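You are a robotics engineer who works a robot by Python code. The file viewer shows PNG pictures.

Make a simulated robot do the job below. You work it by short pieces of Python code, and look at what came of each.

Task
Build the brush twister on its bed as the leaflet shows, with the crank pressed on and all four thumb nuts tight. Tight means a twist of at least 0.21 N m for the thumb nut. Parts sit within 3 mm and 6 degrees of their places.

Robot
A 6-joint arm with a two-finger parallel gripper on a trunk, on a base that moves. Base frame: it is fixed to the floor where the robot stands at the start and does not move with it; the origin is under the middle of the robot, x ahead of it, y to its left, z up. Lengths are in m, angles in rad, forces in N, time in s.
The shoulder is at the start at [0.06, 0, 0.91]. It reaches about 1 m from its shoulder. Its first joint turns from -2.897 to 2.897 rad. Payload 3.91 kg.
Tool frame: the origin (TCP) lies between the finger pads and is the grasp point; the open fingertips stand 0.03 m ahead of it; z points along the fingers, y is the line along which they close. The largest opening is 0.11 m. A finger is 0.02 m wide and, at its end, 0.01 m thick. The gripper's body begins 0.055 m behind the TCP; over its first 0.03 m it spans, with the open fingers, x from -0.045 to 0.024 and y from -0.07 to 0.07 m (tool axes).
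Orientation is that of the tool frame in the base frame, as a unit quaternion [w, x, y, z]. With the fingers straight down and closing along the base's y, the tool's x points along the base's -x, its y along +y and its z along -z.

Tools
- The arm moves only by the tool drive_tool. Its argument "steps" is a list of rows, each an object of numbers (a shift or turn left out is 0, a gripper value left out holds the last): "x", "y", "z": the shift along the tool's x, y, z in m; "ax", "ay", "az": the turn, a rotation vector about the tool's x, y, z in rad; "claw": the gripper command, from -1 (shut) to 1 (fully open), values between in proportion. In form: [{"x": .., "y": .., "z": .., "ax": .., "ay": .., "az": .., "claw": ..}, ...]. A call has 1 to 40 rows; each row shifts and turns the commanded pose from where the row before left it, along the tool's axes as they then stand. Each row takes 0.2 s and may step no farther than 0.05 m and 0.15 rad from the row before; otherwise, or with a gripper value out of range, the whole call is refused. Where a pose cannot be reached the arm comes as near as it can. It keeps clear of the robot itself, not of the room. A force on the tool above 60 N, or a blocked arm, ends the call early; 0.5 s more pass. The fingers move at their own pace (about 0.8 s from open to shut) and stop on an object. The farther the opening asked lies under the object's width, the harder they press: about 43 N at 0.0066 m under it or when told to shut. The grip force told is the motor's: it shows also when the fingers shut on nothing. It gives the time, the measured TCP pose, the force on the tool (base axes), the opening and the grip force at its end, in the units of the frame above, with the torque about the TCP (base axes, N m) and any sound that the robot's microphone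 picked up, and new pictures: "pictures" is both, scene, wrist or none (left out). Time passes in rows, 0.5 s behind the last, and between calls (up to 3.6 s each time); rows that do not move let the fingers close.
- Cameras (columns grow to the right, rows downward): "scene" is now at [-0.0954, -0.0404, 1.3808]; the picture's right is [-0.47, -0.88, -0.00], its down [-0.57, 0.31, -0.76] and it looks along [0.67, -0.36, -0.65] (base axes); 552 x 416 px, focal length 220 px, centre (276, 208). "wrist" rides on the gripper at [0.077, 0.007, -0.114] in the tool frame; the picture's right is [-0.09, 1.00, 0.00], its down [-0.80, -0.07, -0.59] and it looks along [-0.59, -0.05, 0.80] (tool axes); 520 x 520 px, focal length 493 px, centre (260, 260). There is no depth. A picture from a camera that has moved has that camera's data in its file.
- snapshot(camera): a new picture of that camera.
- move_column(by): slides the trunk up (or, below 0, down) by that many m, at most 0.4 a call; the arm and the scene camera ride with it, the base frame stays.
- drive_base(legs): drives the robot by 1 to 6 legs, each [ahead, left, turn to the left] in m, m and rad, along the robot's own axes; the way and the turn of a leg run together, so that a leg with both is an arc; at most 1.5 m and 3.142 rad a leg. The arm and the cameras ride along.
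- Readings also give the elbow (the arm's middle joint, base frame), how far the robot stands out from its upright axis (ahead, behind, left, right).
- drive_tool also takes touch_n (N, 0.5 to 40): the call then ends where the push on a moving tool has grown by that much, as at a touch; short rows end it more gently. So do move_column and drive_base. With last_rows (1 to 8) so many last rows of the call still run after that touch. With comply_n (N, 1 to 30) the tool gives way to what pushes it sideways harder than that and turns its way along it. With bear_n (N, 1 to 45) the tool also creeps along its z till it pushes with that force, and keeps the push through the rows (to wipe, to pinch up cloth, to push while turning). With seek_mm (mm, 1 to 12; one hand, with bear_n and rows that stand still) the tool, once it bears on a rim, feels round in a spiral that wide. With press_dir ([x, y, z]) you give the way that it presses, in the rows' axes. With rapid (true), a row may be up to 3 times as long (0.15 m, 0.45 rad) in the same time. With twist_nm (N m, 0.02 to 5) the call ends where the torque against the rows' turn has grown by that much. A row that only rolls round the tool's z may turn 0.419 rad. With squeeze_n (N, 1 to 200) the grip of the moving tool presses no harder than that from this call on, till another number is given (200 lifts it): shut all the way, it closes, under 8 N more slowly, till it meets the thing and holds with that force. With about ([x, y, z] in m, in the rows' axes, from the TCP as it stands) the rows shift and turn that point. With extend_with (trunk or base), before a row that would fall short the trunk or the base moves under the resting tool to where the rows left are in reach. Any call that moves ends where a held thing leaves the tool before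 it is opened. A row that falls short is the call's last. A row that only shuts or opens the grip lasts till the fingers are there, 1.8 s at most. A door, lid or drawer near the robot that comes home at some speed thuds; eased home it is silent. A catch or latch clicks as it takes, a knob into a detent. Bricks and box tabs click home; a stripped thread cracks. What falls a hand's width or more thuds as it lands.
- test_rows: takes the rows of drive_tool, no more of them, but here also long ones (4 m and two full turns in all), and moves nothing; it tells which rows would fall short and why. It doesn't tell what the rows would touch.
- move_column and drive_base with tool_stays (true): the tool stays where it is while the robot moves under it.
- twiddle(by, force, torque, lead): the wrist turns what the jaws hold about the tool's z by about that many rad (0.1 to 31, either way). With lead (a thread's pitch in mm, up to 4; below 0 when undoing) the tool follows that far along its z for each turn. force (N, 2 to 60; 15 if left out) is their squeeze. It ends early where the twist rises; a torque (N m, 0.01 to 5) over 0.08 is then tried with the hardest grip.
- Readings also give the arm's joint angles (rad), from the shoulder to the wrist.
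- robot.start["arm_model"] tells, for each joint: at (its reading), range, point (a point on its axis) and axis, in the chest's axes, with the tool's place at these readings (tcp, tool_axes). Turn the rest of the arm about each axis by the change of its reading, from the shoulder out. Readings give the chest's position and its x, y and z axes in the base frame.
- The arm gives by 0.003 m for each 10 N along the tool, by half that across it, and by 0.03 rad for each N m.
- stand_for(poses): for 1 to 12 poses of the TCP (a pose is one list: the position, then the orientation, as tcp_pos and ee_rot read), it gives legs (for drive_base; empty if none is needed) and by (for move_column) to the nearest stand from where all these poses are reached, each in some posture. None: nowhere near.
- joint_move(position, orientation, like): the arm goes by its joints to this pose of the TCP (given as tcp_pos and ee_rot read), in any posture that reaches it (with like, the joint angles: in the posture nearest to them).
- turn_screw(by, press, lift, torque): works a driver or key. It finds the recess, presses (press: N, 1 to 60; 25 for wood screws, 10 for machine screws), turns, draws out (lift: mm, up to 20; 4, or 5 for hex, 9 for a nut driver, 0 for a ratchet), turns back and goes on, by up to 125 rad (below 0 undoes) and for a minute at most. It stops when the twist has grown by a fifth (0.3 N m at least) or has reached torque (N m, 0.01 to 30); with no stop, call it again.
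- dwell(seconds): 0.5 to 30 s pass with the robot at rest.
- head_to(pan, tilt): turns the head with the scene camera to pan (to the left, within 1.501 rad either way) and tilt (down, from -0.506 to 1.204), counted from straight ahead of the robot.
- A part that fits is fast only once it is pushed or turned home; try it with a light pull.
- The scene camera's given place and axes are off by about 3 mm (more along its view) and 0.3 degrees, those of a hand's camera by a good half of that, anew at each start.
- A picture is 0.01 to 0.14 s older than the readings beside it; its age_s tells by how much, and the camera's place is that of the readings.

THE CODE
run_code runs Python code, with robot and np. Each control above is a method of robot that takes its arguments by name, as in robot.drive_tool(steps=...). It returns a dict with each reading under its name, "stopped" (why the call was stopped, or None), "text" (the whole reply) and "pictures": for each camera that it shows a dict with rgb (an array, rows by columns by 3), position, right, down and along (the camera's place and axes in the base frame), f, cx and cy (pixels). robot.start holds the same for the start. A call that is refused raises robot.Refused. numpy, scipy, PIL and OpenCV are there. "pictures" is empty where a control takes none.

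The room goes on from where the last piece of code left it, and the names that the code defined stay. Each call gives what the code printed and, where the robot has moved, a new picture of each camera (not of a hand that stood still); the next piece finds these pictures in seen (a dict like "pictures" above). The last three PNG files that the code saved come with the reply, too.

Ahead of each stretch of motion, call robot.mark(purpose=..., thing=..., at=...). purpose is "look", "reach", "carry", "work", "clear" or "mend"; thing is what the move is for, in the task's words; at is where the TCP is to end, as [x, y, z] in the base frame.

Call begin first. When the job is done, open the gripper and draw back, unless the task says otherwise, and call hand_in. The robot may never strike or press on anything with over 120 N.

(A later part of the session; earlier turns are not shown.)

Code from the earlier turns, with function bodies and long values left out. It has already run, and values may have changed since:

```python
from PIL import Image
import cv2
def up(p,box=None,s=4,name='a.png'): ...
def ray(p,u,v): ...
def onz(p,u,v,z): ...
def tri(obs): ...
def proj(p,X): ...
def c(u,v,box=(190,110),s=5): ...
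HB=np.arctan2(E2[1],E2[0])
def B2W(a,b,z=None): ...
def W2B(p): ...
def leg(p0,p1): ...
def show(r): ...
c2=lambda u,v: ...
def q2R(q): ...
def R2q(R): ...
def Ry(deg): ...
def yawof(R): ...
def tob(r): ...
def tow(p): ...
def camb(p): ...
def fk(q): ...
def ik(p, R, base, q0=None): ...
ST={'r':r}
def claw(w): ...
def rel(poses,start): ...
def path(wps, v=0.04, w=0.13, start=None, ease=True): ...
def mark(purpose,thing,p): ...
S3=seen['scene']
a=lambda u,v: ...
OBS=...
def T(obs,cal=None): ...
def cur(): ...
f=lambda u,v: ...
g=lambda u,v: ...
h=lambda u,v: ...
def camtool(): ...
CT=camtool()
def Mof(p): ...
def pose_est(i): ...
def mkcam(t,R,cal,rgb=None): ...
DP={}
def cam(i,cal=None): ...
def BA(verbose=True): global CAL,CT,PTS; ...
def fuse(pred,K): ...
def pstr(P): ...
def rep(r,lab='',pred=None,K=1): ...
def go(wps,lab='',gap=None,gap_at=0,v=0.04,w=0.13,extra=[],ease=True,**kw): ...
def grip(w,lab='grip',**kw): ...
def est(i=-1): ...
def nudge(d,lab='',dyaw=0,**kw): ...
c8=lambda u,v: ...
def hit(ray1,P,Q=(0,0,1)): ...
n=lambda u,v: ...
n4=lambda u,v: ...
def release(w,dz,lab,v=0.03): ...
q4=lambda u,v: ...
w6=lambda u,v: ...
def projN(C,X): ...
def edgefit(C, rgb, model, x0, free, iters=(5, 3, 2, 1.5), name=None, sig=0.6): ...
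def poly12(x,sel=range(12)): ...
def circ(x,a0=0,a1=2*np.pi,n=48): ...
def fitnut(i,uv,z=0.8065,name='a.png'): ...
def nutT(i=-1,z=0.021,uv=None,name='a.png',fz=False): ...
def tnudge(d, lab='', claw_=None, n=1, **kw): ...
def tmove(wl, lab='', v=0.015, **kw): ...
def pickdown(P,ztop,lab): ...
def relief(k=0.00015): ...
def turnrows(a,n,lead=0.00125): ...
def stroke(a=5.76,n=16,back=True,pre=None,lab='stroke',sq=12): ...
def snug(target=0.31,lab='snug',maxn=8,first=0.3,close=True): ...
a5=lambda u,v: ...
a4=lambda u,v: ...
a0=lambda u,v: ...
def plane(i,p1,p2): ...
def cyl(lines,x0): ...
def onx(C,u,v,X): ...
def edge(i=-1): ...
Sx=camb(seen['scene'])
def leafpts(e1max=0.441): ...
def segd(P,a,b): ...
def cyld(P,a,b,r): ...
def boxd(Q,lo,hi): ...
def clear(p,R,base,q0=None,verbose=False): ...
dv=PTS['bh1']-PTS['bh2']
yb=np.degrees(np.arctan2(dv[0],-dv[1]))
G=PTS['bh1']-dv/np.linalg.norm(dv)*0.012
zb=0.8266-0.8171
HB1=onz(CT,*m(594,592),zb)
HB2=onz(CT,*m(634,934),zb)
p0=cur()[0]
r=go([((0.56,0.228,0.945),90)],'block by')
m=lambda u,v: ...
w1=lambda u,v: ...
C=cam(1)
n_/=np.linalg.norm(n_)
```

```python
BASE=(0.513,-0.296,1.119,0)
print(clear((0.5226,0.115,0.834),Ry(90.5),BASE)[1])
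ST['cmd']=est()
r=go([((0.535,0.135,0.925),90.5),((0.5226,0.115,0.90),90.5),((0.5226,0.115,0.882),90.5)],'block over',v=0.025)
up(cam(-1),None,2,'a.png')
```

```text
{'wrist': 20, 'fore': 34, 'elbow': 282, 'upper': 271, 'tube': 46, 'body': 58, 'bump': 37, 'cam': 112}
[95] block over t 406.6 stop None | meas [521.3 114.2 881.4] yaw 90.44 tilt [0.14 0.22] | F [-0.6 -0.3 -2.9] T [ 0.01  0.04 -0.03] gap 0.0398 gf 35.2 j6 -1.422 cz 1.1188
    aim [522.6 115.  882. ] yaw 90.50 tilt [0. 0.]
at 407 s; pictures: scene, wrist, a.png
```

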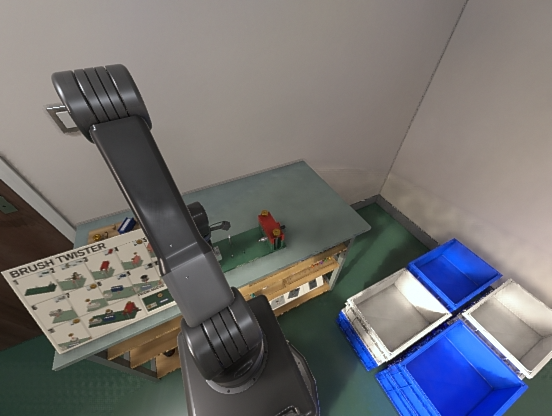

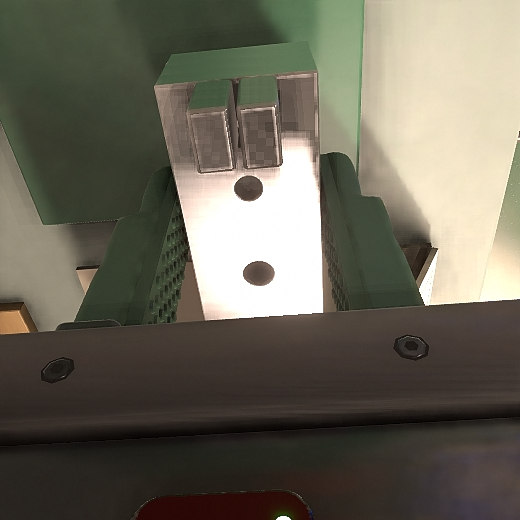

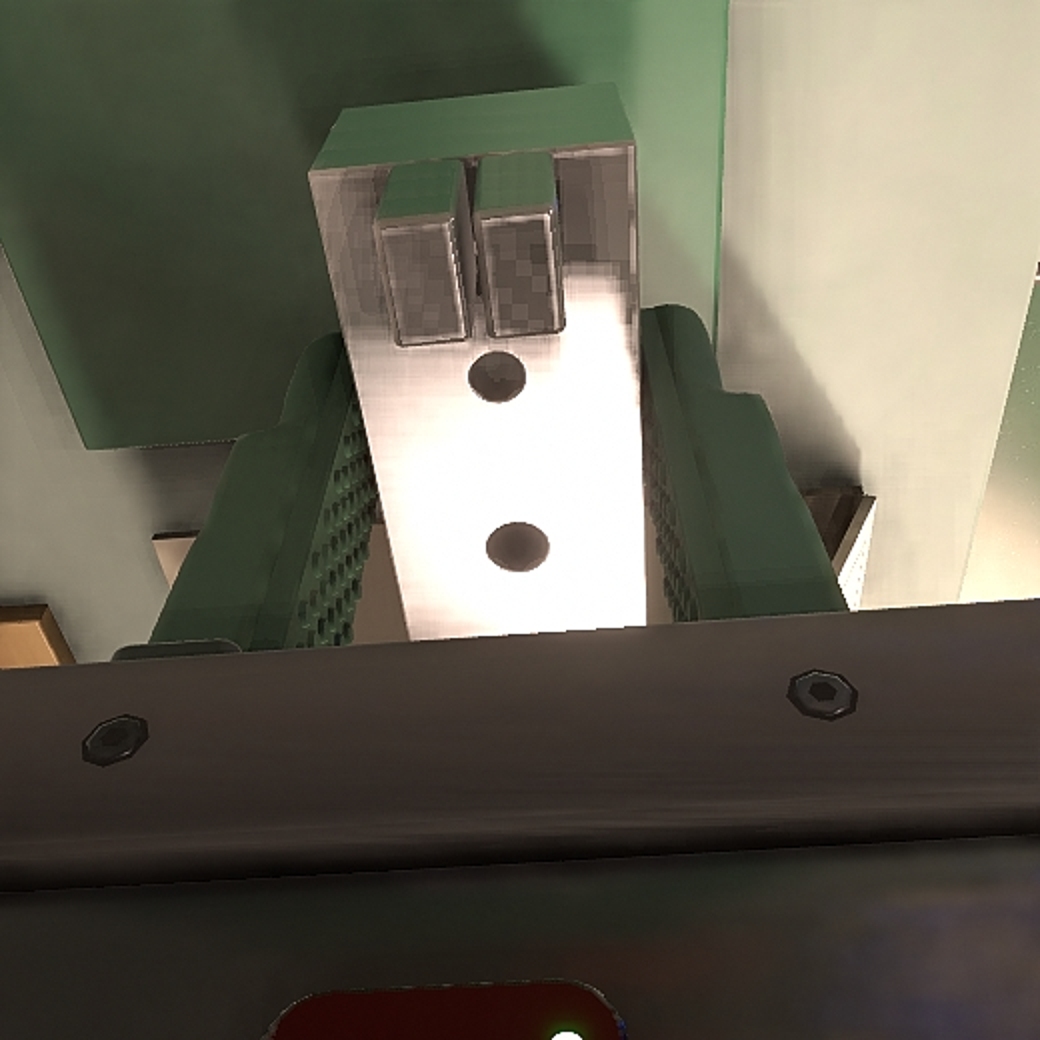

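```python
C=cam(95)
cn=onz(C,43.5,224.5,0.7945)*1000;print(cn,onz(C,720/2,100/2,0.7945)*1000,onz(C,714/2,300/2,0.7945)*1000)
print('leaflet corner',onz(C,877/2,497/2,0.792)*1000,onz(C,877/2,497/2,0.80)*1000,T([(95,877/2,497/2),(1,88.5,70.5)]))
err=np.array([478.7,219.5])-cn[:2];print('true-minus-read',err)
p=est()[0]*1000;p[:2]+=0.6*err
d=np.array([522.6,115.0])-p[:2];print(d)
ST['cmd']=est()
r=nudge([(d[0],d[1],-2),(d[0],d[1],-52)],'block seat',v=0.003,ease=False,touch_n=4)
up(cam(-1),(100,40,420,320),4,'a.png')
```

```text
[479.4129 219.1279 794.5   ] [546.298   71.4233 794.5   ] [505.2368  71.1436 794.5   ]
leaflet corner [447.576   28.0906 792.    ] [453.4961  31.1811 800.    ] (array([0.4414, 0.0248, 0.7836]), array([0.0001, 0.0001]))
true-minus-read [-0.7129  0.3721]
[1.7058 0.551 ]
[96] block seat t 410.9 stop stopped in row 18: the force on the tool changed by as much as was asked; the commanded pose now lies on the row's line, as far along as the tool got | meas [522.8 115.4 834.2] yaw 90.43 tilt [ 0.14 -0.03] | F [ 2.6 -0.6 -0.8] T [-0.03 -0.08  0.01] gap 0.0398 gf 34.9 j6 -1.415 cz 1.1187
   > stopped in row 18: the force on the tool changed by as much as was asked; the commanded pose now lies on the row's line, as far along as the tool got
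at 411 s; pictures: scene, wrist, a.png
```

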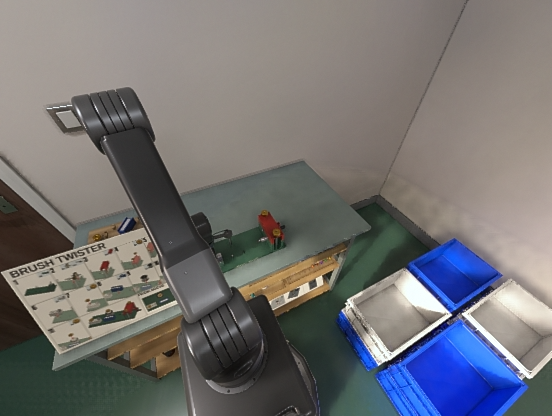

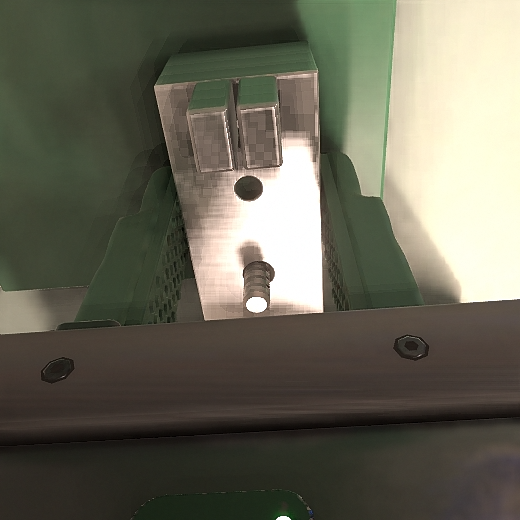

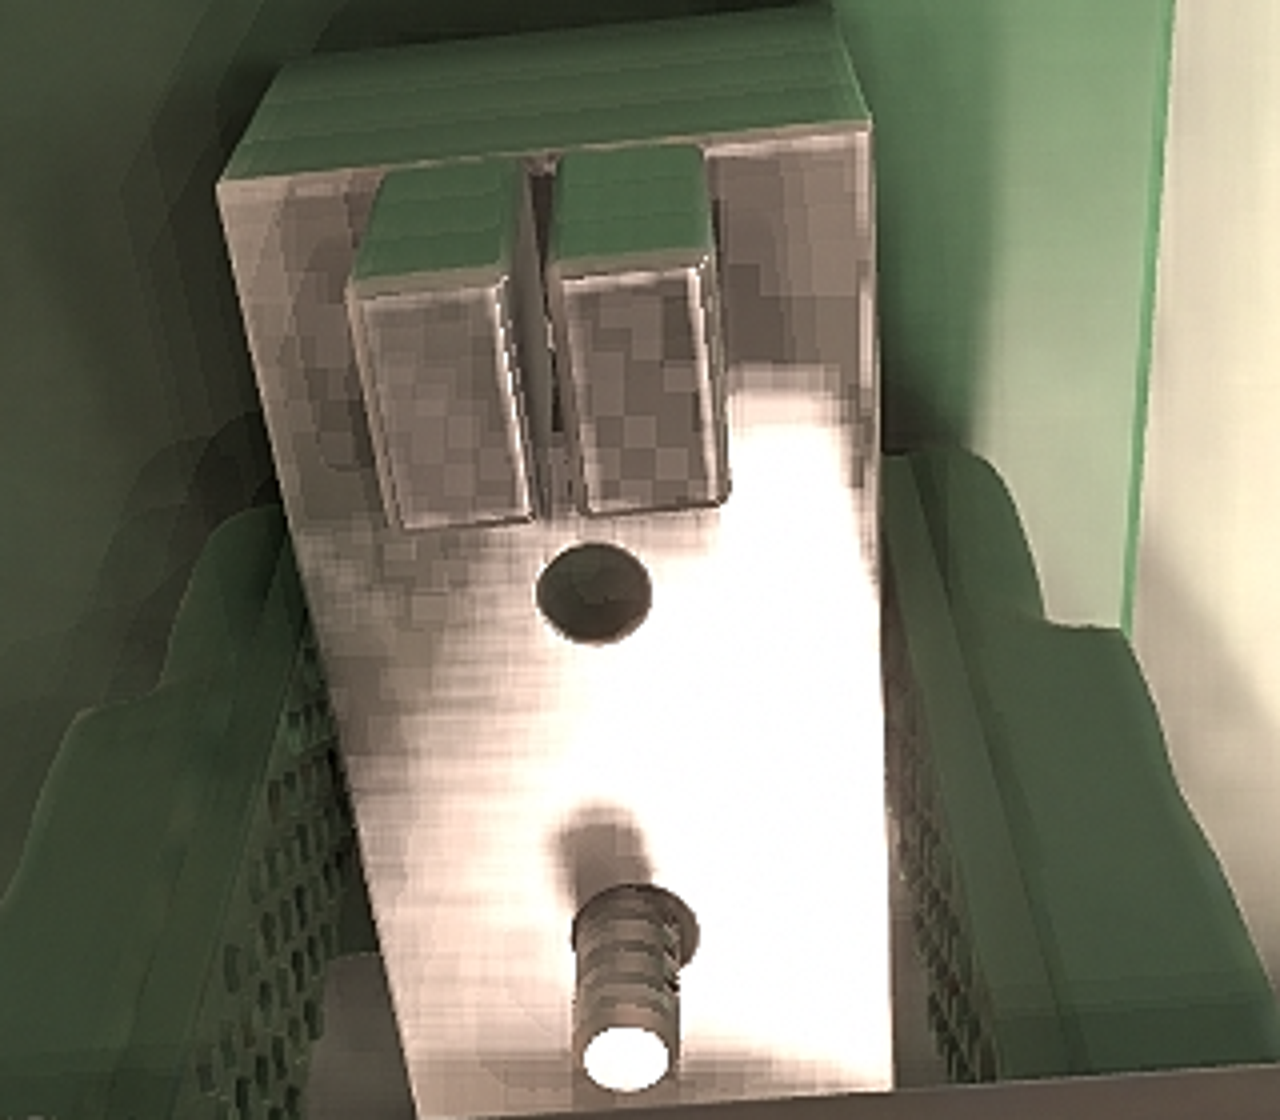

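```python
OBS['studT'].append((96,100+626/4,40+1058/4))
mark('clear','tail block',(0.53,0.118,0.90))
s=cur();rows,poses=path([((0.524,0.115,0.865),90.4),((0.535,0.125,0.915),90.4)],v=0.025)
r=robot.drive_tool(steps=[{'claw':claw(0.054)}]+rows,pictures='wrist');rep(r,'block left',poses[-1],0.5)
Sy=camb(robot.snapshot(camera='scene')['pictures']['scene'])
up(cam(-1),(100,0,520,330),3,'a.png')
def leafpts(e1max=0.442):
    P=[]
    for a_ in np.r_[np.arange(0.036,e1max,0.008),e1max]:
        for s in np.linspace(0,1,90):
            for th in (0,0.005): P.append((a_,0.022+0.157*s+th,0.784+0.263*s))
    return np.array(P)
LP=leafpts()
for off in (0,0.006):
  for z in (0.861,0.867):
    out=[]
    for y in range(40,141,10):
        R=Ry(y);p=np.array([0.503,0.1148,z])+off*R[:,0];Q=(LP-p)@R
        out.append((y,round(1000*min(boxd(Q,(-0.045,-0.07,-0.115),(0.026,0.07,-0.055)).min(),boxd(Q,(-0.01,-0.04,-0.055),(0.01,0.04,0.03)).min()))))
    print(off,z,out)
```

```text
[97] block left t 412.9 stop None | meas [534.2 125.3 914.3] yaw 90.43 tilt [0.   0.02] | F [ 0.2 -0.6 -1. ] T [-0.01 -0.04  0.02] gap 0.0537 gf 0.0 j6 -1.454 cz 1.1187
    aim [535. 125. 915.] yaw 90.40 tilt [0. 0.]
0 0.861 [(40, -11), (50, -5), (60, 1), (70, 7), (80, 13), (90, 16), (100, 10), (110, 3), (120, -4), (130, -11), (140, -15)]
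0 0.867 [(40, -9), (50, -3), (60, 3), (70, 9), (80, 13), (90, 16), (100, 10), (110, 2), (120, -6), (130, -12), (140, -15)]
0.006 0.861 [(40, -7), (50, -1), (60, 7), (70, 13), (80, 19), (90, 22), (100, 16), (110, 9), (120, 0), (130, -6), (140, -12)]
0.006 0.867 [(40, -5), (50, 1), (60, 8), (70, 14), (80, 19), (90, 22), (100, 16), (110, 8), (120, 0), (130, -8), (140, -12)]
at 413 s; pictures: scene, wrist, a.png
```

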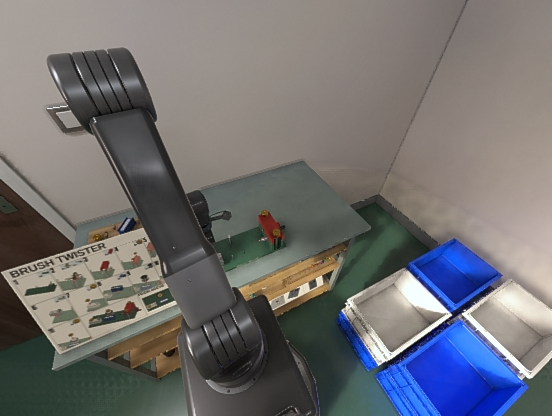

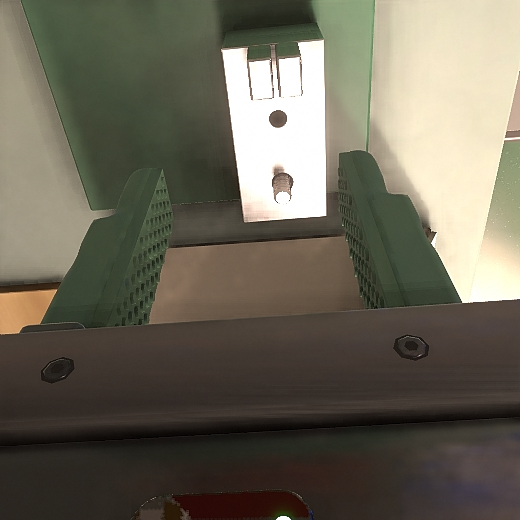

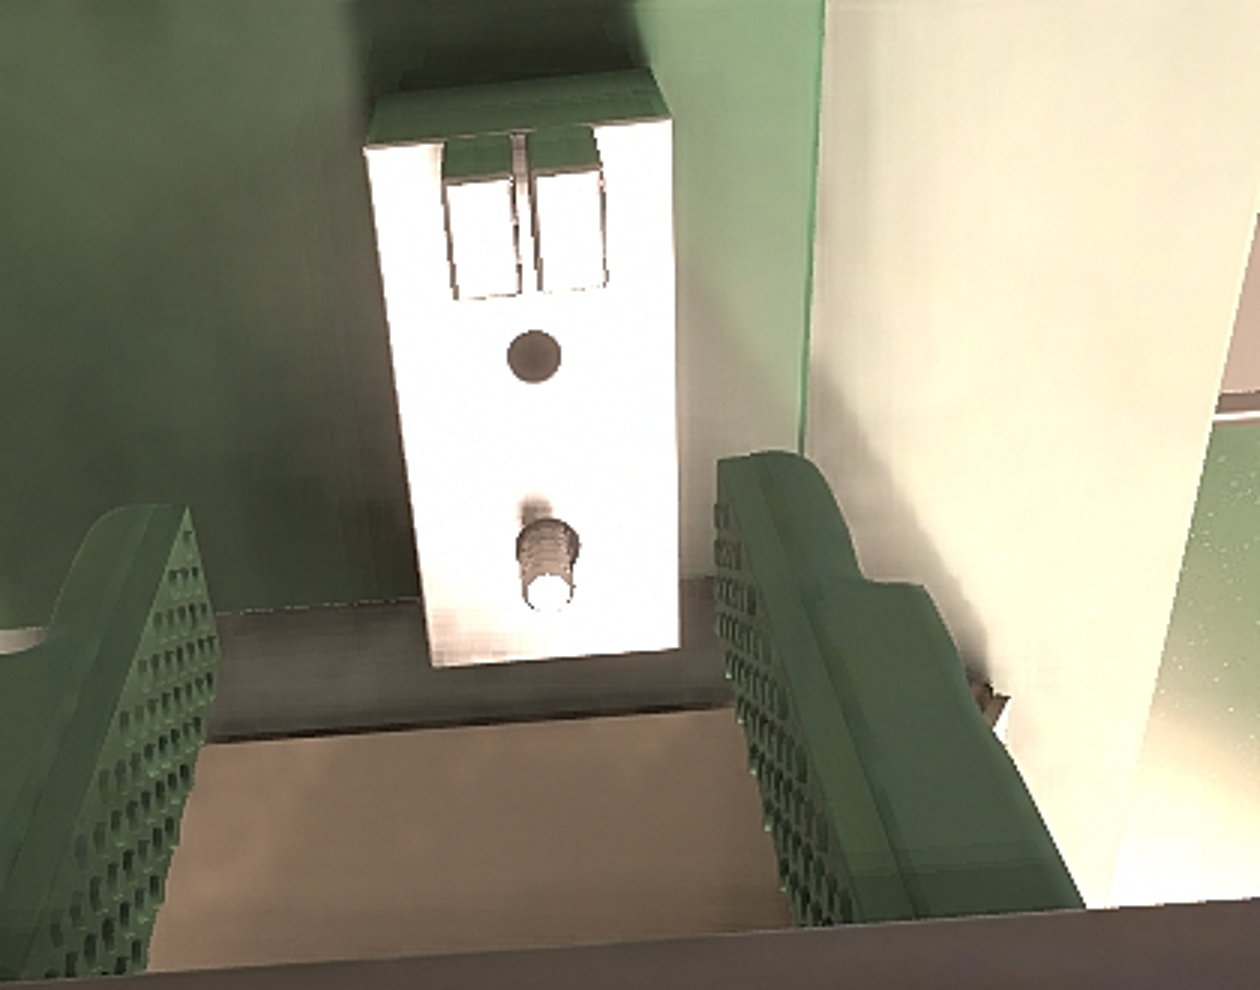

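```python
def overlay(S,t,R,box,sc,name):
    I=np.array(Image.fromarray(np.clip(255*(S['rgb']/255.)**0.65,0,255).astype(np.uint8)).crop(box).resize(((box[2]-box[0])*sc,(box[3]-box[1])*sc),Image.LANCZOS))
    def pt(q): u=(proj(S,t+R@np.array(q))-box[:2])*sc;return int(u[0]),int(u[1])
    for z,col in((-0.055,(0,255,255)),(-0.085,(255,255,0))):
        cs=[(-0.045,-0.07,z),(-0.045,0.07,z),(0.024,0.07,z),(0.024,-0.07,z)]
        for i in range(4): cv2.line(I,pt(cs[i]),pt(cs[(i+1)%4]),col,1)
        cv2.circle(I,pt((-0.045,0,z)),4,col,-1)
    cv2.circle(I,pt((0,0,0.03)),4,(255,0,0),-1)
    Image.fromarray(I).save(name)
overlay(Sx,*est(88),(295,145,355,210),15,'a.png')
overlay(camb(S3),*est(2),(230,135,300,205),14,'b.png')
```

```text
at 413 s; pictures: a.png, b.png
```

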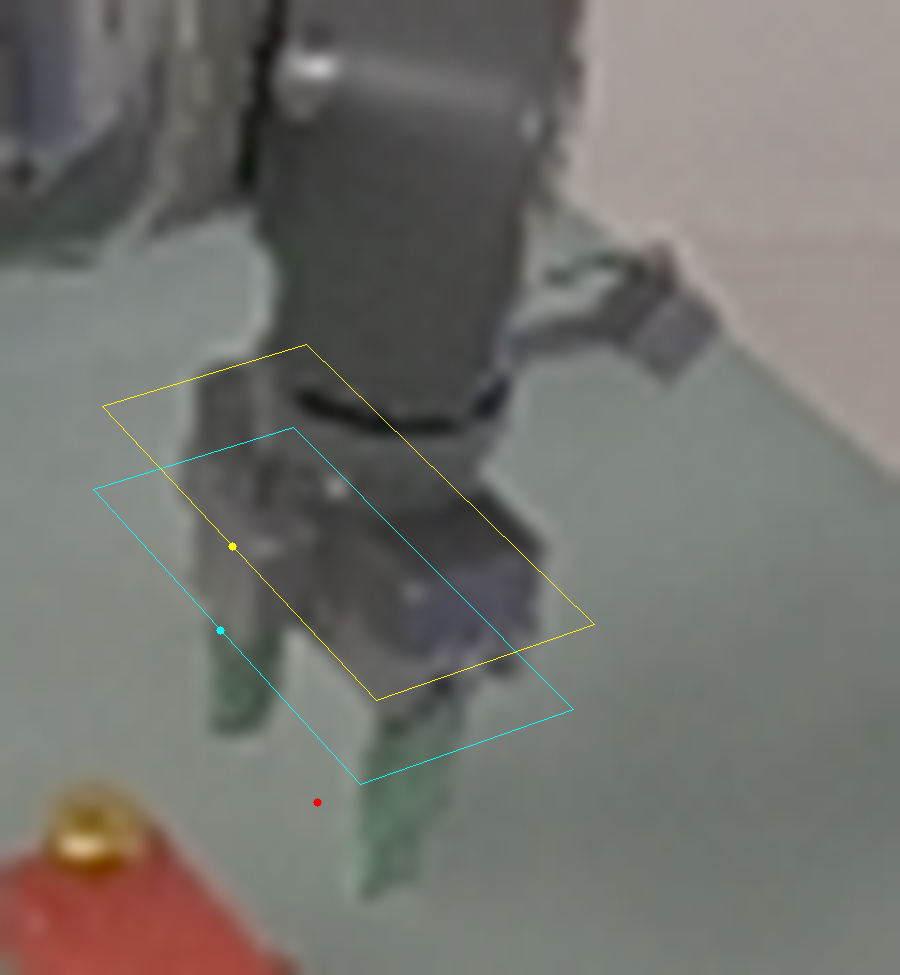

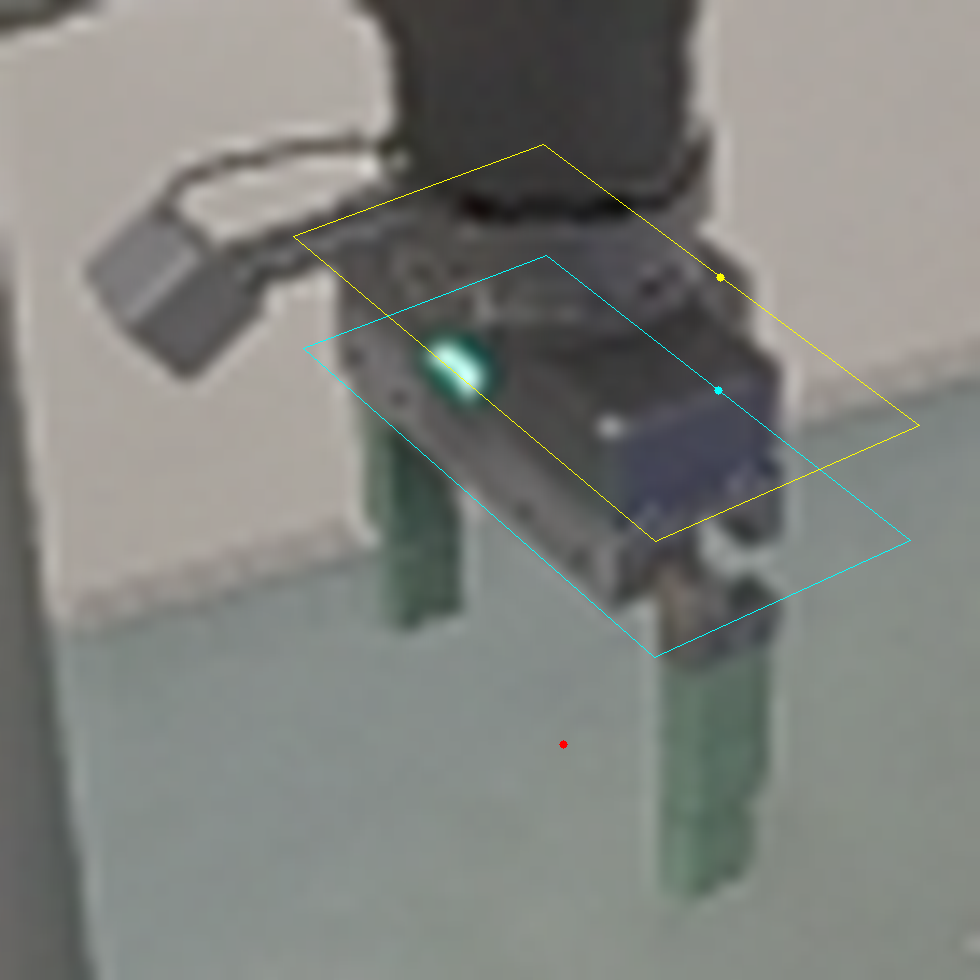

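```python
from matplotlib.path import Path as MP
```

```text
Traceback (most recent call last):
  File "code102", line 2, in <module>
    from matplotlib.path import Path as MP
ModuleNotFoundError: No module named 'matplotlib'
at 413 s; pictures: none, as the robot has not moved
```

```python
HULL=np.array([(0.026,-0.062),(0.026,0.062),(-0.026,0.062),(-0.046,0.022),(-0.046,-0.022),(-0.026,-0.062)])
def hulld(Q):
    d=np.min([segd(np.c_[Q[:,:2],0*Q[:,0]],np.r_[HULL[i],0],np.r_[HULL[(i+1)%6],0]) for i in range(6)],0)
    ins=np.all([(HULL[(i+1)%6][0]-HULL[i][0])*(Q[:,1]-HULL[i][1])-(HULL[(i+1)%6][1]-HULL[i][1])*(Q[:,0]-HULL[i][0])>0 for i in range(6)],0)
    d=np.where(ins,-d,d);az=np.maximum(-0.115-Q[:,2],Q[:,2]+0.055)
    return np.where((d>0)&(az>0),np.hypot(d,az),np.maximum(d,az))
for z in (0.861,0.867):
    print(z,[(y,round(1000*hulld((LP-np.array([0.503,0.1148,z]))@Ry(y)).min())) for y in range(20,151,10)])
BASE=(0.513,-0.296,1.119,0)
for p,y in [((0.214,0.384,0.825),17),((0.30,0.37,0.92),40),((0.45,0.32,0.96),80),((0.52,0.26,0.96),100),((0.535,0.18,0.94),110),((0.51,0.12,0.92),110),((0.503,0.115,0.861),60)]:
    e,d,q=clear(p,Ry(y),BASE);print(p,round(e,4),d,round(1000*hulld((LP-np.array(p))@Ry(y)).min()))
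```

```text
0.861 [(20, -5), (30, -5), (40, 0), (50, 5), (60, 9), (70, 10), (80, 12), (90, 15), (100, 12), (110, 10), (120, 8), (130, 2), (140, -3), (150, -5)]
0.867 [(20, -5), (30, -4), (40, 1), (50, 6), (60, 9), (70, 10), (80, 12), (90, 15), (100, 12), (110, 10), (120, 8), (130, 1), (140, -3), (150, -5)]
(0.214, 0.384, 0.825) 0.0 {'wrist': 109, 'fore': 38, 'elbow': 143, 'upper': 166, 'tube': 165, 'body': 188, 'bump': 209, 'cam': 114} 190
(0.3, 0.37, 0.92) 0.0 {'wrist': 122, 'fore': 107, 'elbow': 239, 'upper': 244, 'tube': 150, 'body': 122, 'bump': 142, 'cam': 87} 127
(0.45, 0.32, 0.96) 0.0 {'wrist': 122, 'fore': 121, 'elbow': 313, 'upper': 291, 'tube': 103, 'body': 65, 'bump': 67, 'cam': 110} 73
(0.52, 0.26, 0.96) 0.0 {'wrist': 93, 'fore': 101, 'elbow': 350, 'upper': 312, 'tube': 76, 'body': 66, 'bump': 45, 'cam': 125} 57
(0.535, 0.18, 0.94) 0.0 {'wrist': 57, 'fore': 81, 'elbow': 372, 'upper': 325, 'tube': 57, 'body': 62, 'bump': 41, 'cam': 118} 42
(0.51, 0.12, 0.92) 0.0 {'wrist': 64, 'fore': 88, 'elbow': 376, 'upper': 326, 'tube': 45, 'body': 22, 'bump': 2, 'cam': 94} 18
(0.503, 0.115, 0.861) 0.0 {'wrist': 34, 'fore': 51, 'elbow': 313, 'upper': 290, 'tube': 27, 'body': 21, 'bump': 1, 'cam': 86} 9
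at 413 s; pictures: none, as the robot has not moved
```

```python
ST['yaw']=90
mark('reach','thumb nut',(0.2143,0.384,0.825))
r=go([((0.545,0.20,0.955),88),((0.49,0.32,0.97),70),((0.28,0.38,0.92),25),((0.2143,0.384,0.865),17.3)],'nut2 above',gap=0.046)
x=fitnut(-1,proj(cam(-1),PTS['nut2']),0.8065)
r=pickdown(x[:3],18.5,'nut2 down')
x=nutT(z=cur()[0][2]-0.8065)
```

```text
[98] nut2 above t 417.5 stop None | meas [215.5 383.5 867.8] yaw 17.12 tilt [0.02 0.39] | F [-0.7  0.   0.5] T [-0.   -0.01  0.  ] gap 0.0458 gf 0.1 j6 0.237 cz 1.1198
    aim [214.3 384.  865. ] yaw 17.30 tilt [0. 0.]
nut [214.7158 384.1728 806.5   ] vertex at 2.6 R 14.99 res 0.12
in tool [-0.7712  0.1641 61.3098]
[99] nut2 down t 418.7 stop None | meas [213.8 385.8 823.2] yaw 17.16 tilt [-0.01  0.4 ] | F [ 0.3  0.1 -0.9] T [-0.01 -0.02  0.  ] gap 0.0458 gf 0.0 j6 0.236 cz 1.1199
    aim [214.8 384.2 825. ] yaw 17.12 tilt [0.02 0.39]
nut in tool [ 0.8426  0.2192 17.5819] vertex 14.4 R 15.06 res 0.14
at 419 s; pictures: scene, wrist, a.png
```

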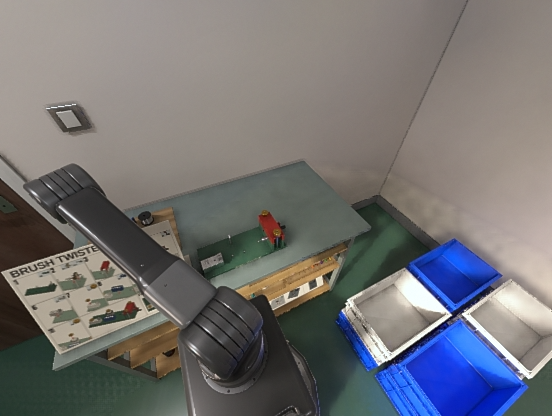

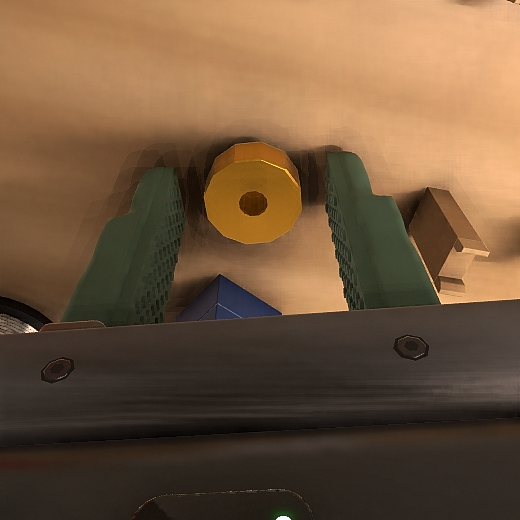

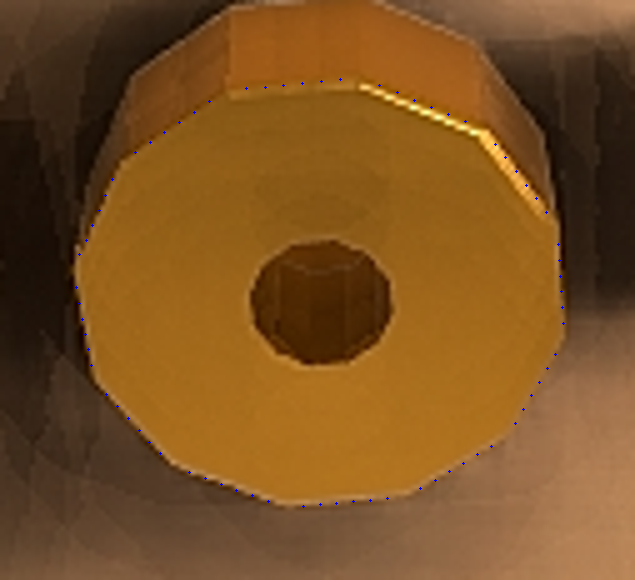

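```python
mark('work','thumb nut',(0.2143,0.384,0.824))
r=tnudge((0.4,0,0),'nut2 grip',claw_=0,squeeze_n=25)
xn=nutT(z=0.0177,name='b.png')
mark('carry','thumb nut',(0.503,0.1148,0.866))
p0=cur()[0]
r=go([((p0[0],p0[1],0.86),17),((0.27,0.38,0.925),28),((0.48,0.33,0.965),75),((0.545,0.21,0.95),92),((0.525,0.125,0.93),95),((0.506,0.115,0.918),95)],'nut2 over')
up(cam(-1),(130,0,390,260),4,'a.png')
```

```text
[100] nut2 grip t 419.9 stop None | meas [214.6 384.8 823.4] yaw 17.17 tilt [-0.15  0.24] | F [0.3 1.3 0.7] T [-0.02 -0.03  0.  ] gap 0.0281 gf 23.9 j6 0.237 cz 1.1199
    aim [214.4 384.6 824.1] yaw 17.14 tilt [0.01 0.4 ]
nut in tool [-0.021  -0.1266 17.7   ] vertex 15.3 R 15.03 res 0.11
[101] nut2 over t 423.9 stop None | meas [508.2 115.5 918.6] yaw 94.90 tilt [ 0.19 -0.1 ] | F [-0.5  0.6 -0.2] T [-0.01  0.01  0.  ] gap 0.0285 gf 24.2 j6 -1.443 cz 1.1193
    aim [506. 115. 918.] yaw 95.00 tilt [0. 0.]
at 424 s; pictures: scene, wrist, b.png, a.png
```

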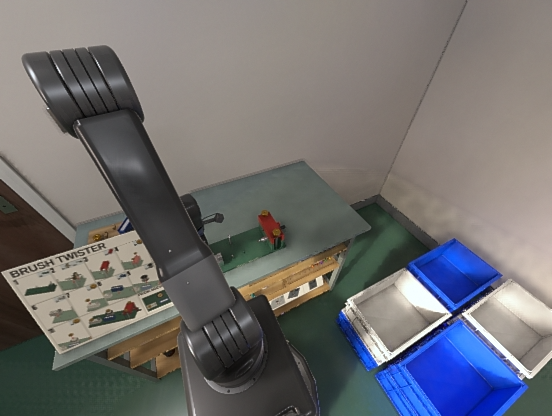

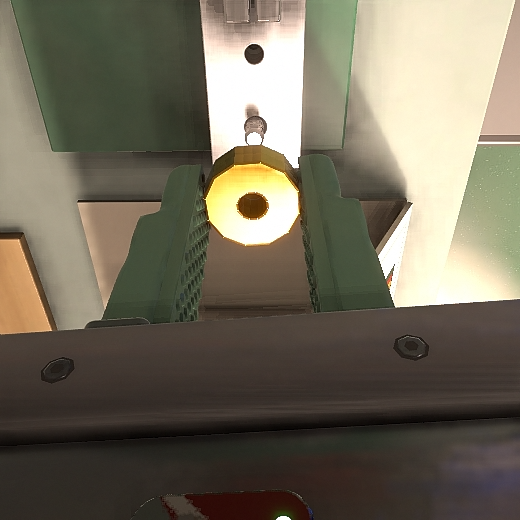

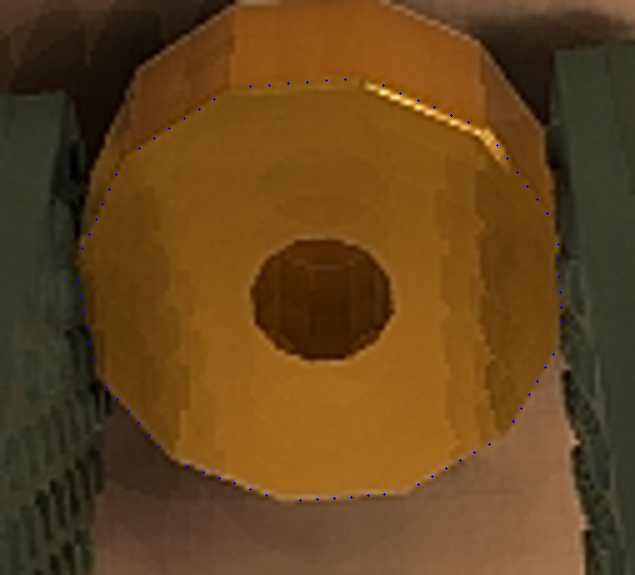

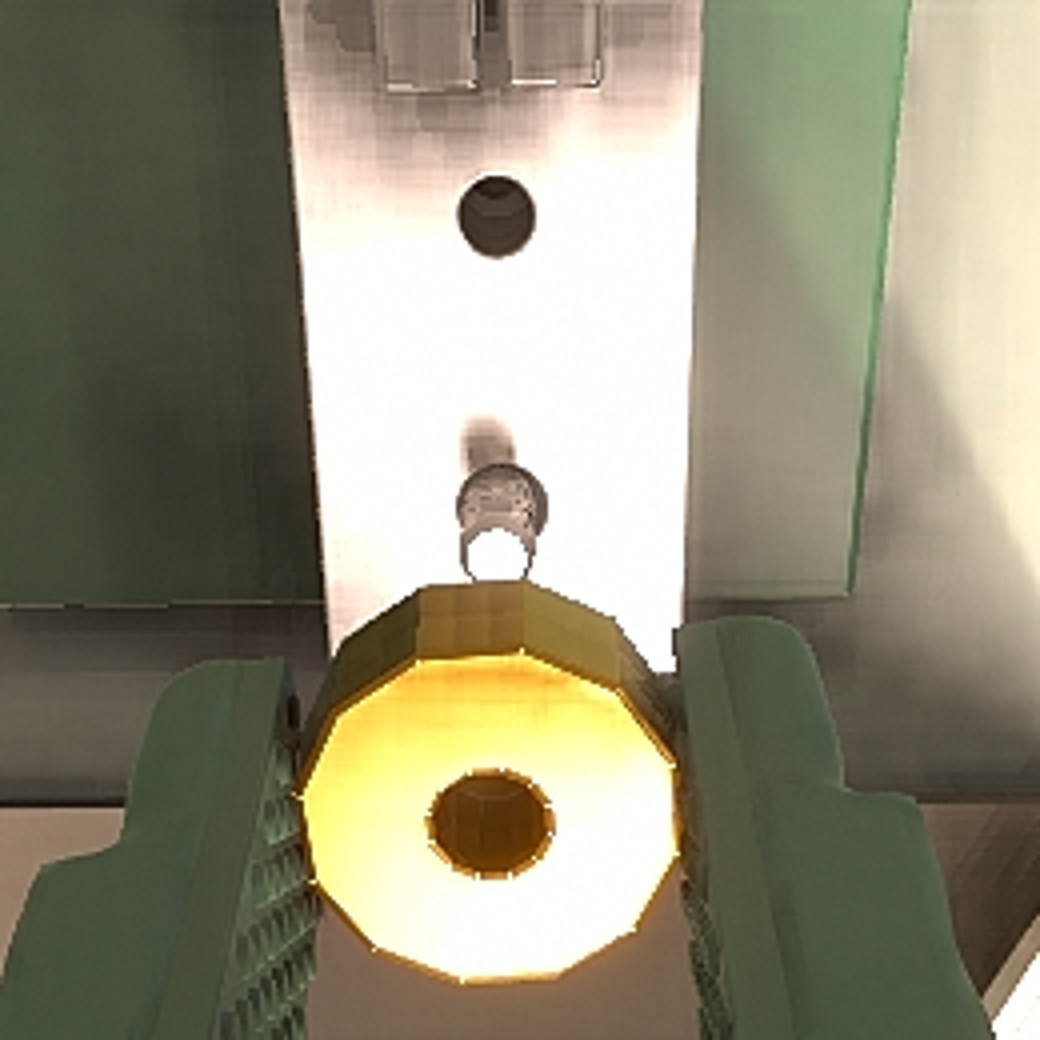

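```python
m=lambda u,v:(101,130+u/4,v/4)
OBS['studT']+=[m(497,557),(97,100+548/3,593/3)];OBS['bph']=[m(497,217),(97,100+534/3,356/3),(96,100+594/4,40+594/4)]
BA(False);print(PTS['studT']*1000,PTS['bph']*1000,pstr(est()))
t,R=est();q=R.T@(PTS['studT']-t)*1000;print('stud in tool',q);ST['cmd']=(t,R)
r=tmove([(q[0],q[1],14),(q[0],q[1],q[2]-37.7-3)],'nut2 low',v=0.010)
up(cam(-1),(130,0,390,260),4,'a.png')
```

```text
cal mm/mrad [-1.0695  2.6648  1.7329 -3.224   1.0663  1.9157] finger [-0.5222  0.8743 -0.3686] cost 71.7253082530124 573
[503.5128 115.4811 838.8716] [532.9249 115.2812 823.0568] [507.9 115.3 918.8] yaw 94.90 tilt [ 0.19 -0.09]
stud in tool [-4.4568 -0.3192 79.8715]
[102] nut2 low t 426.0 stop None | meas [502.3 115.4 877.3] yaw 94.87 tilt [ 0.14 -0.09] | F [ 0.1  0.5 -1.1] T [0.   0.01 0.  ] gap 0.0285 gf 24.1 j6 -1.429 cz 1.1192
    aim [503.4 115.3 879.6] yaw 94.90 tilt [ 0.19 -0.09]
at 426 s; pictures: scene, wrist, a.png
```

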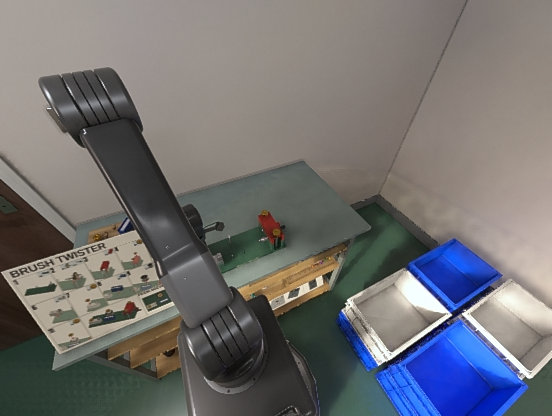

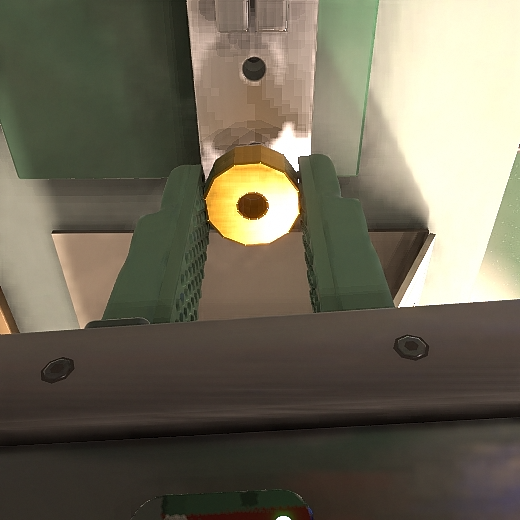

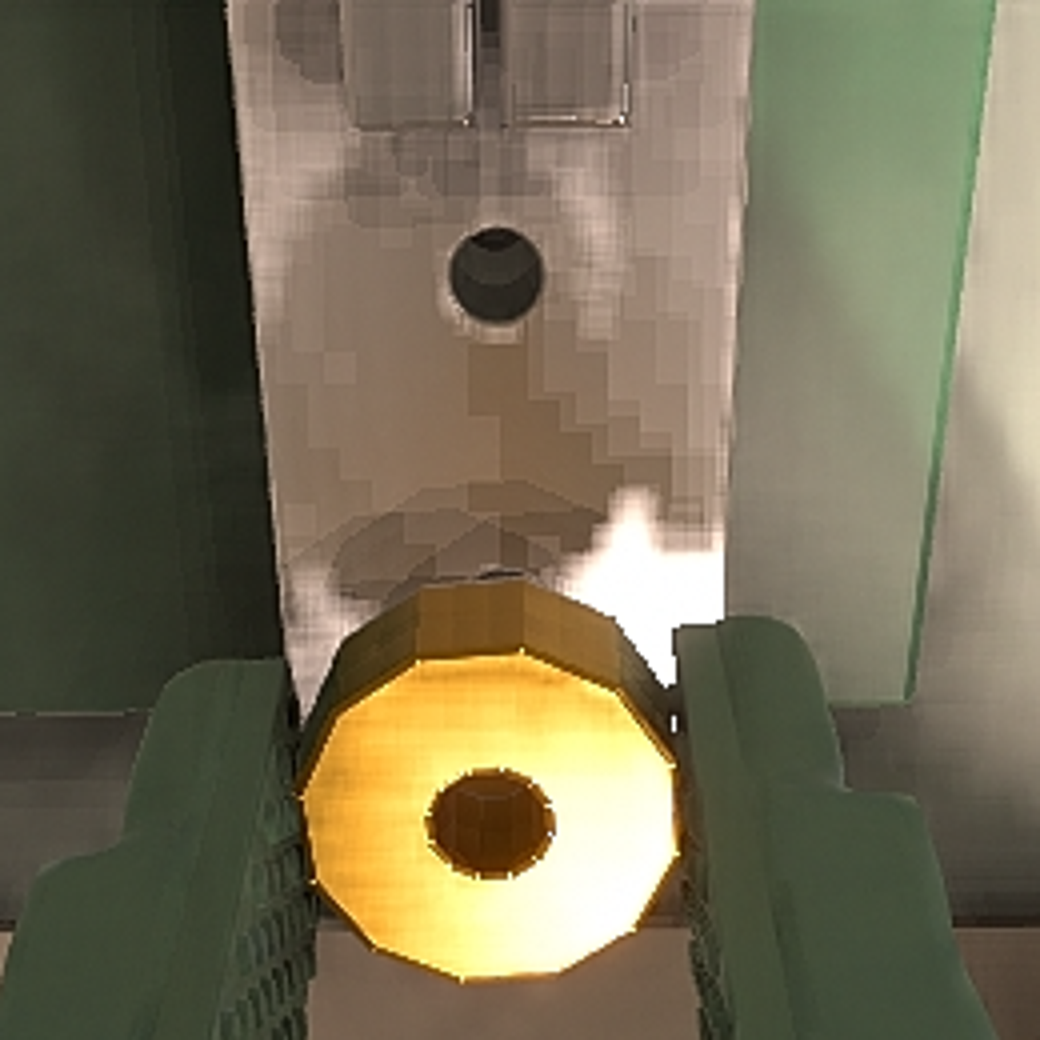

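```python
OBS['bph'].append((102,130+496/4,275/4));BA(False)
t,R=est();q=R.T@(PTS['studT']-t)*1000;print('by fit',q)
hq=onz(CT,130+496/4,275/4,(R.T@(PTS['bph']-t))[2]);q2=(hq+R.T@(PTS['studT']-PTS['bph']))*1000;print('by hole',q2)
q=(q+q2)/2
r=tmove([(q[0]*0.9,q[1]*0.9,0.5),(q[0]*0.9,q[1]*0.9,17)],'nut2 touch',v=0.002,touch_n=4)
up(cam(-1),(130,0,390,260),4,'a.png')
```

```text
cal mm/mrad [-1.0697  2.6575  1.7195 -3.2631  1.1151  1.898 ] finger [-0.5216  0.8776 -0.3661] cost 71.82063688647541 581
by fit [ 1.0671  0.3526 38.4902]
by hole [ 1.066   0.3747 38.4902]
[103] nut2 touch t 428.2 stop stopped in row 9: the force on the tool changed by as much as was asked; the commanded pose now lies on the row's line, as far along as the tool got | meas [503.5 115.8 867.1] yaw 94.83 tilt [ 0.12 -0.2 ] | F [ 1.   1.4 -0.4] T [-0.03 -0.04  0.02] gap 0.0285 gf 24.3 j6 -1.424 cz 1.1192
   > stopped in row 9: the force on the tool changed by as much as was asked; the commanded pose now lies on the row's line, as far along as the tool got
at 428 s; pictures: scene, wrist, a.png
```

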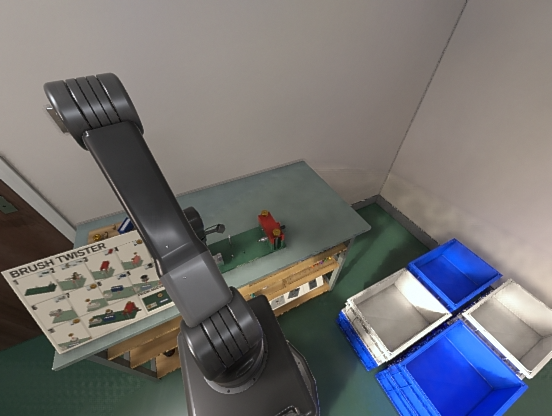

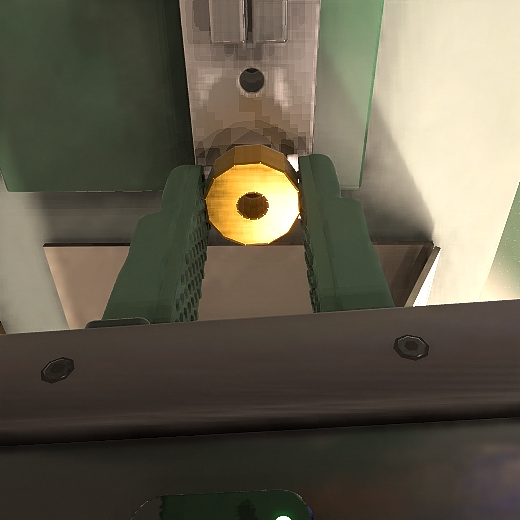

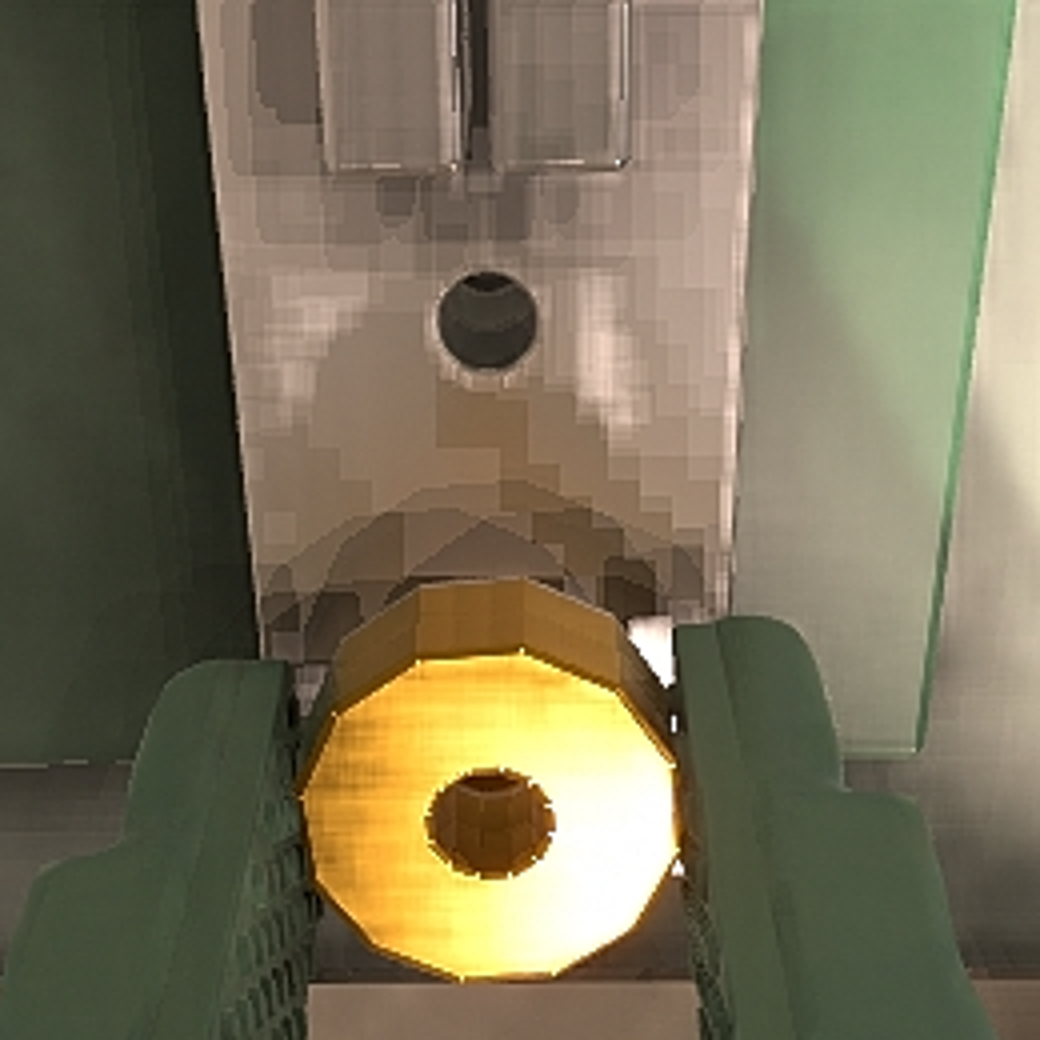

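```python
mark('work','thumb nut',(0.5035,0.1155,0.861))
rows=[relief(),dict()]+turnrows(-np.radians(25),4,0)
r=robot.drive_tool(steps=rows,bear_n=4,twist_nm=0.15,pictures='wrist');rep(r,'nut2 wind');ST['yaw']=yawof(cur()[1])
up(cam(-1),(130,100,390,260),3,'a.png')
if not r['stopped']:
    rows=[relief(0.0001)]+turnrows(np.radians(60),7)
    r=robot.drive_tool(steps=rows,bear_n=4,twist_nm=0.15,pictures='wrist');rep(r,'nut2 start');ST['yaw']=yawof(cur()[1])
up(cam(-1),(130,100,390,260),3,'b.png')
```

```text
[104] nut2 wind t 429.6 stop stopped in row 5: the torque grew by the amount asked; the commanded pose is now the measured one | meas [502.9 114.7 864.7] yaw 98.77 tilt [ 0.12 -0.04] | F [-1.2 -1.4 -1.5] T [ 0.04 -0.02  0.03] gap 0.0293 gf 26.7 j6 -1.499 cz 1.1192
   > stopped in row 5: the torque grew by the amount asked; the commanded pose is now the measured one
at 430 s; pictures: scene, wrist, a.png, b.png
```

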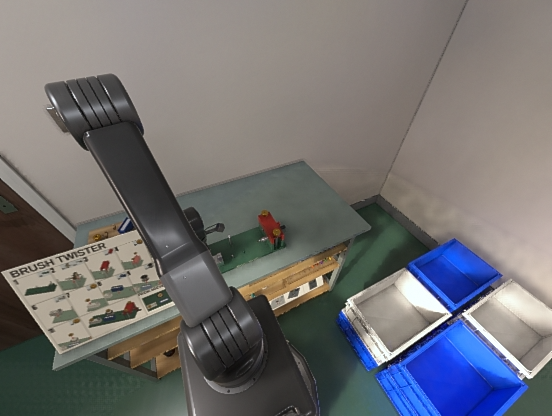

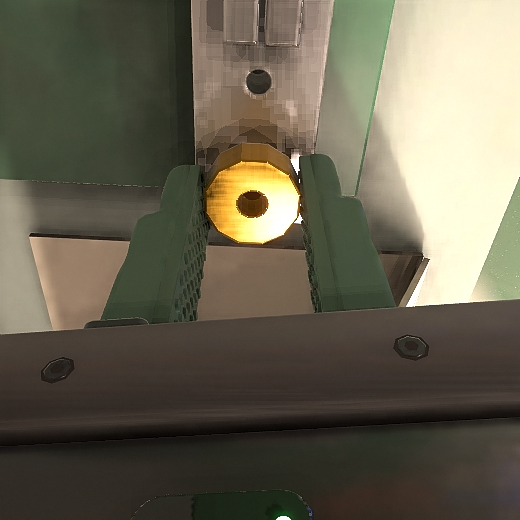

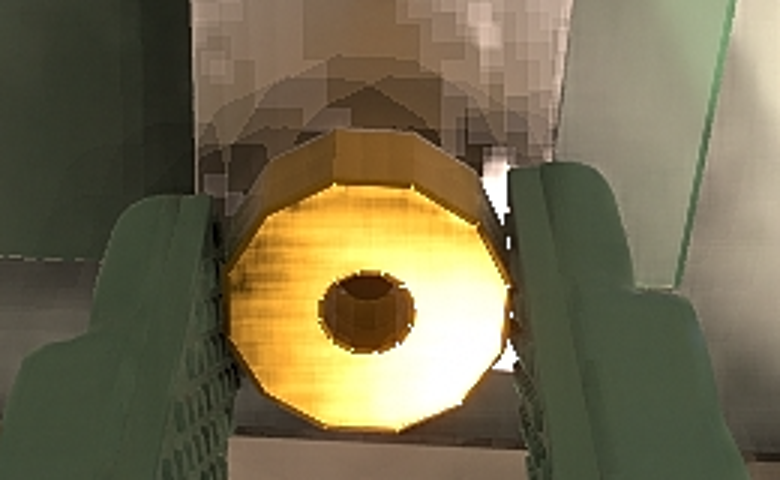

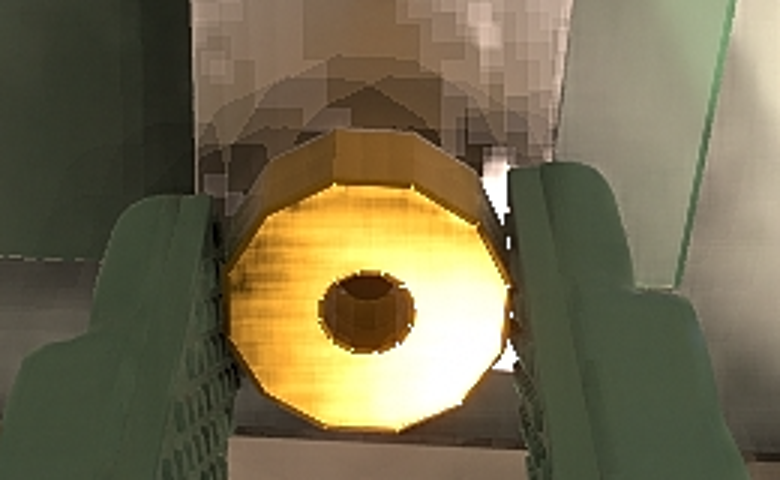

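```python
rows=[relief(0.0001)]+turnrows(np.radians(38),5)
r=robot.drive_tool(steps=rows,bear_n=3,twist_nm=0.15,pictures='wrist');rep(r,'nut2 start');ST['yaw']=yawof(cur()[1])
x=nutT(z=0.0177,name='a.png')
```

```text
[105] nut2 start t 431.2 stop None | meas [502.6 115.1 865. ] yaw 60.97 tilt [ 0.03 -0.23] | F [-0.5  2.1  4.8] T [0.   0.01 0.02] gap 0.0293 gf 26.0 j6 -0.836 cz 1.1194
nut in tool [ 0.3807  0.0715 17.7   ] vertex 21.8 R 14.79 res 0.29
at 431 s; pictures: scene, wrist, a.png
```

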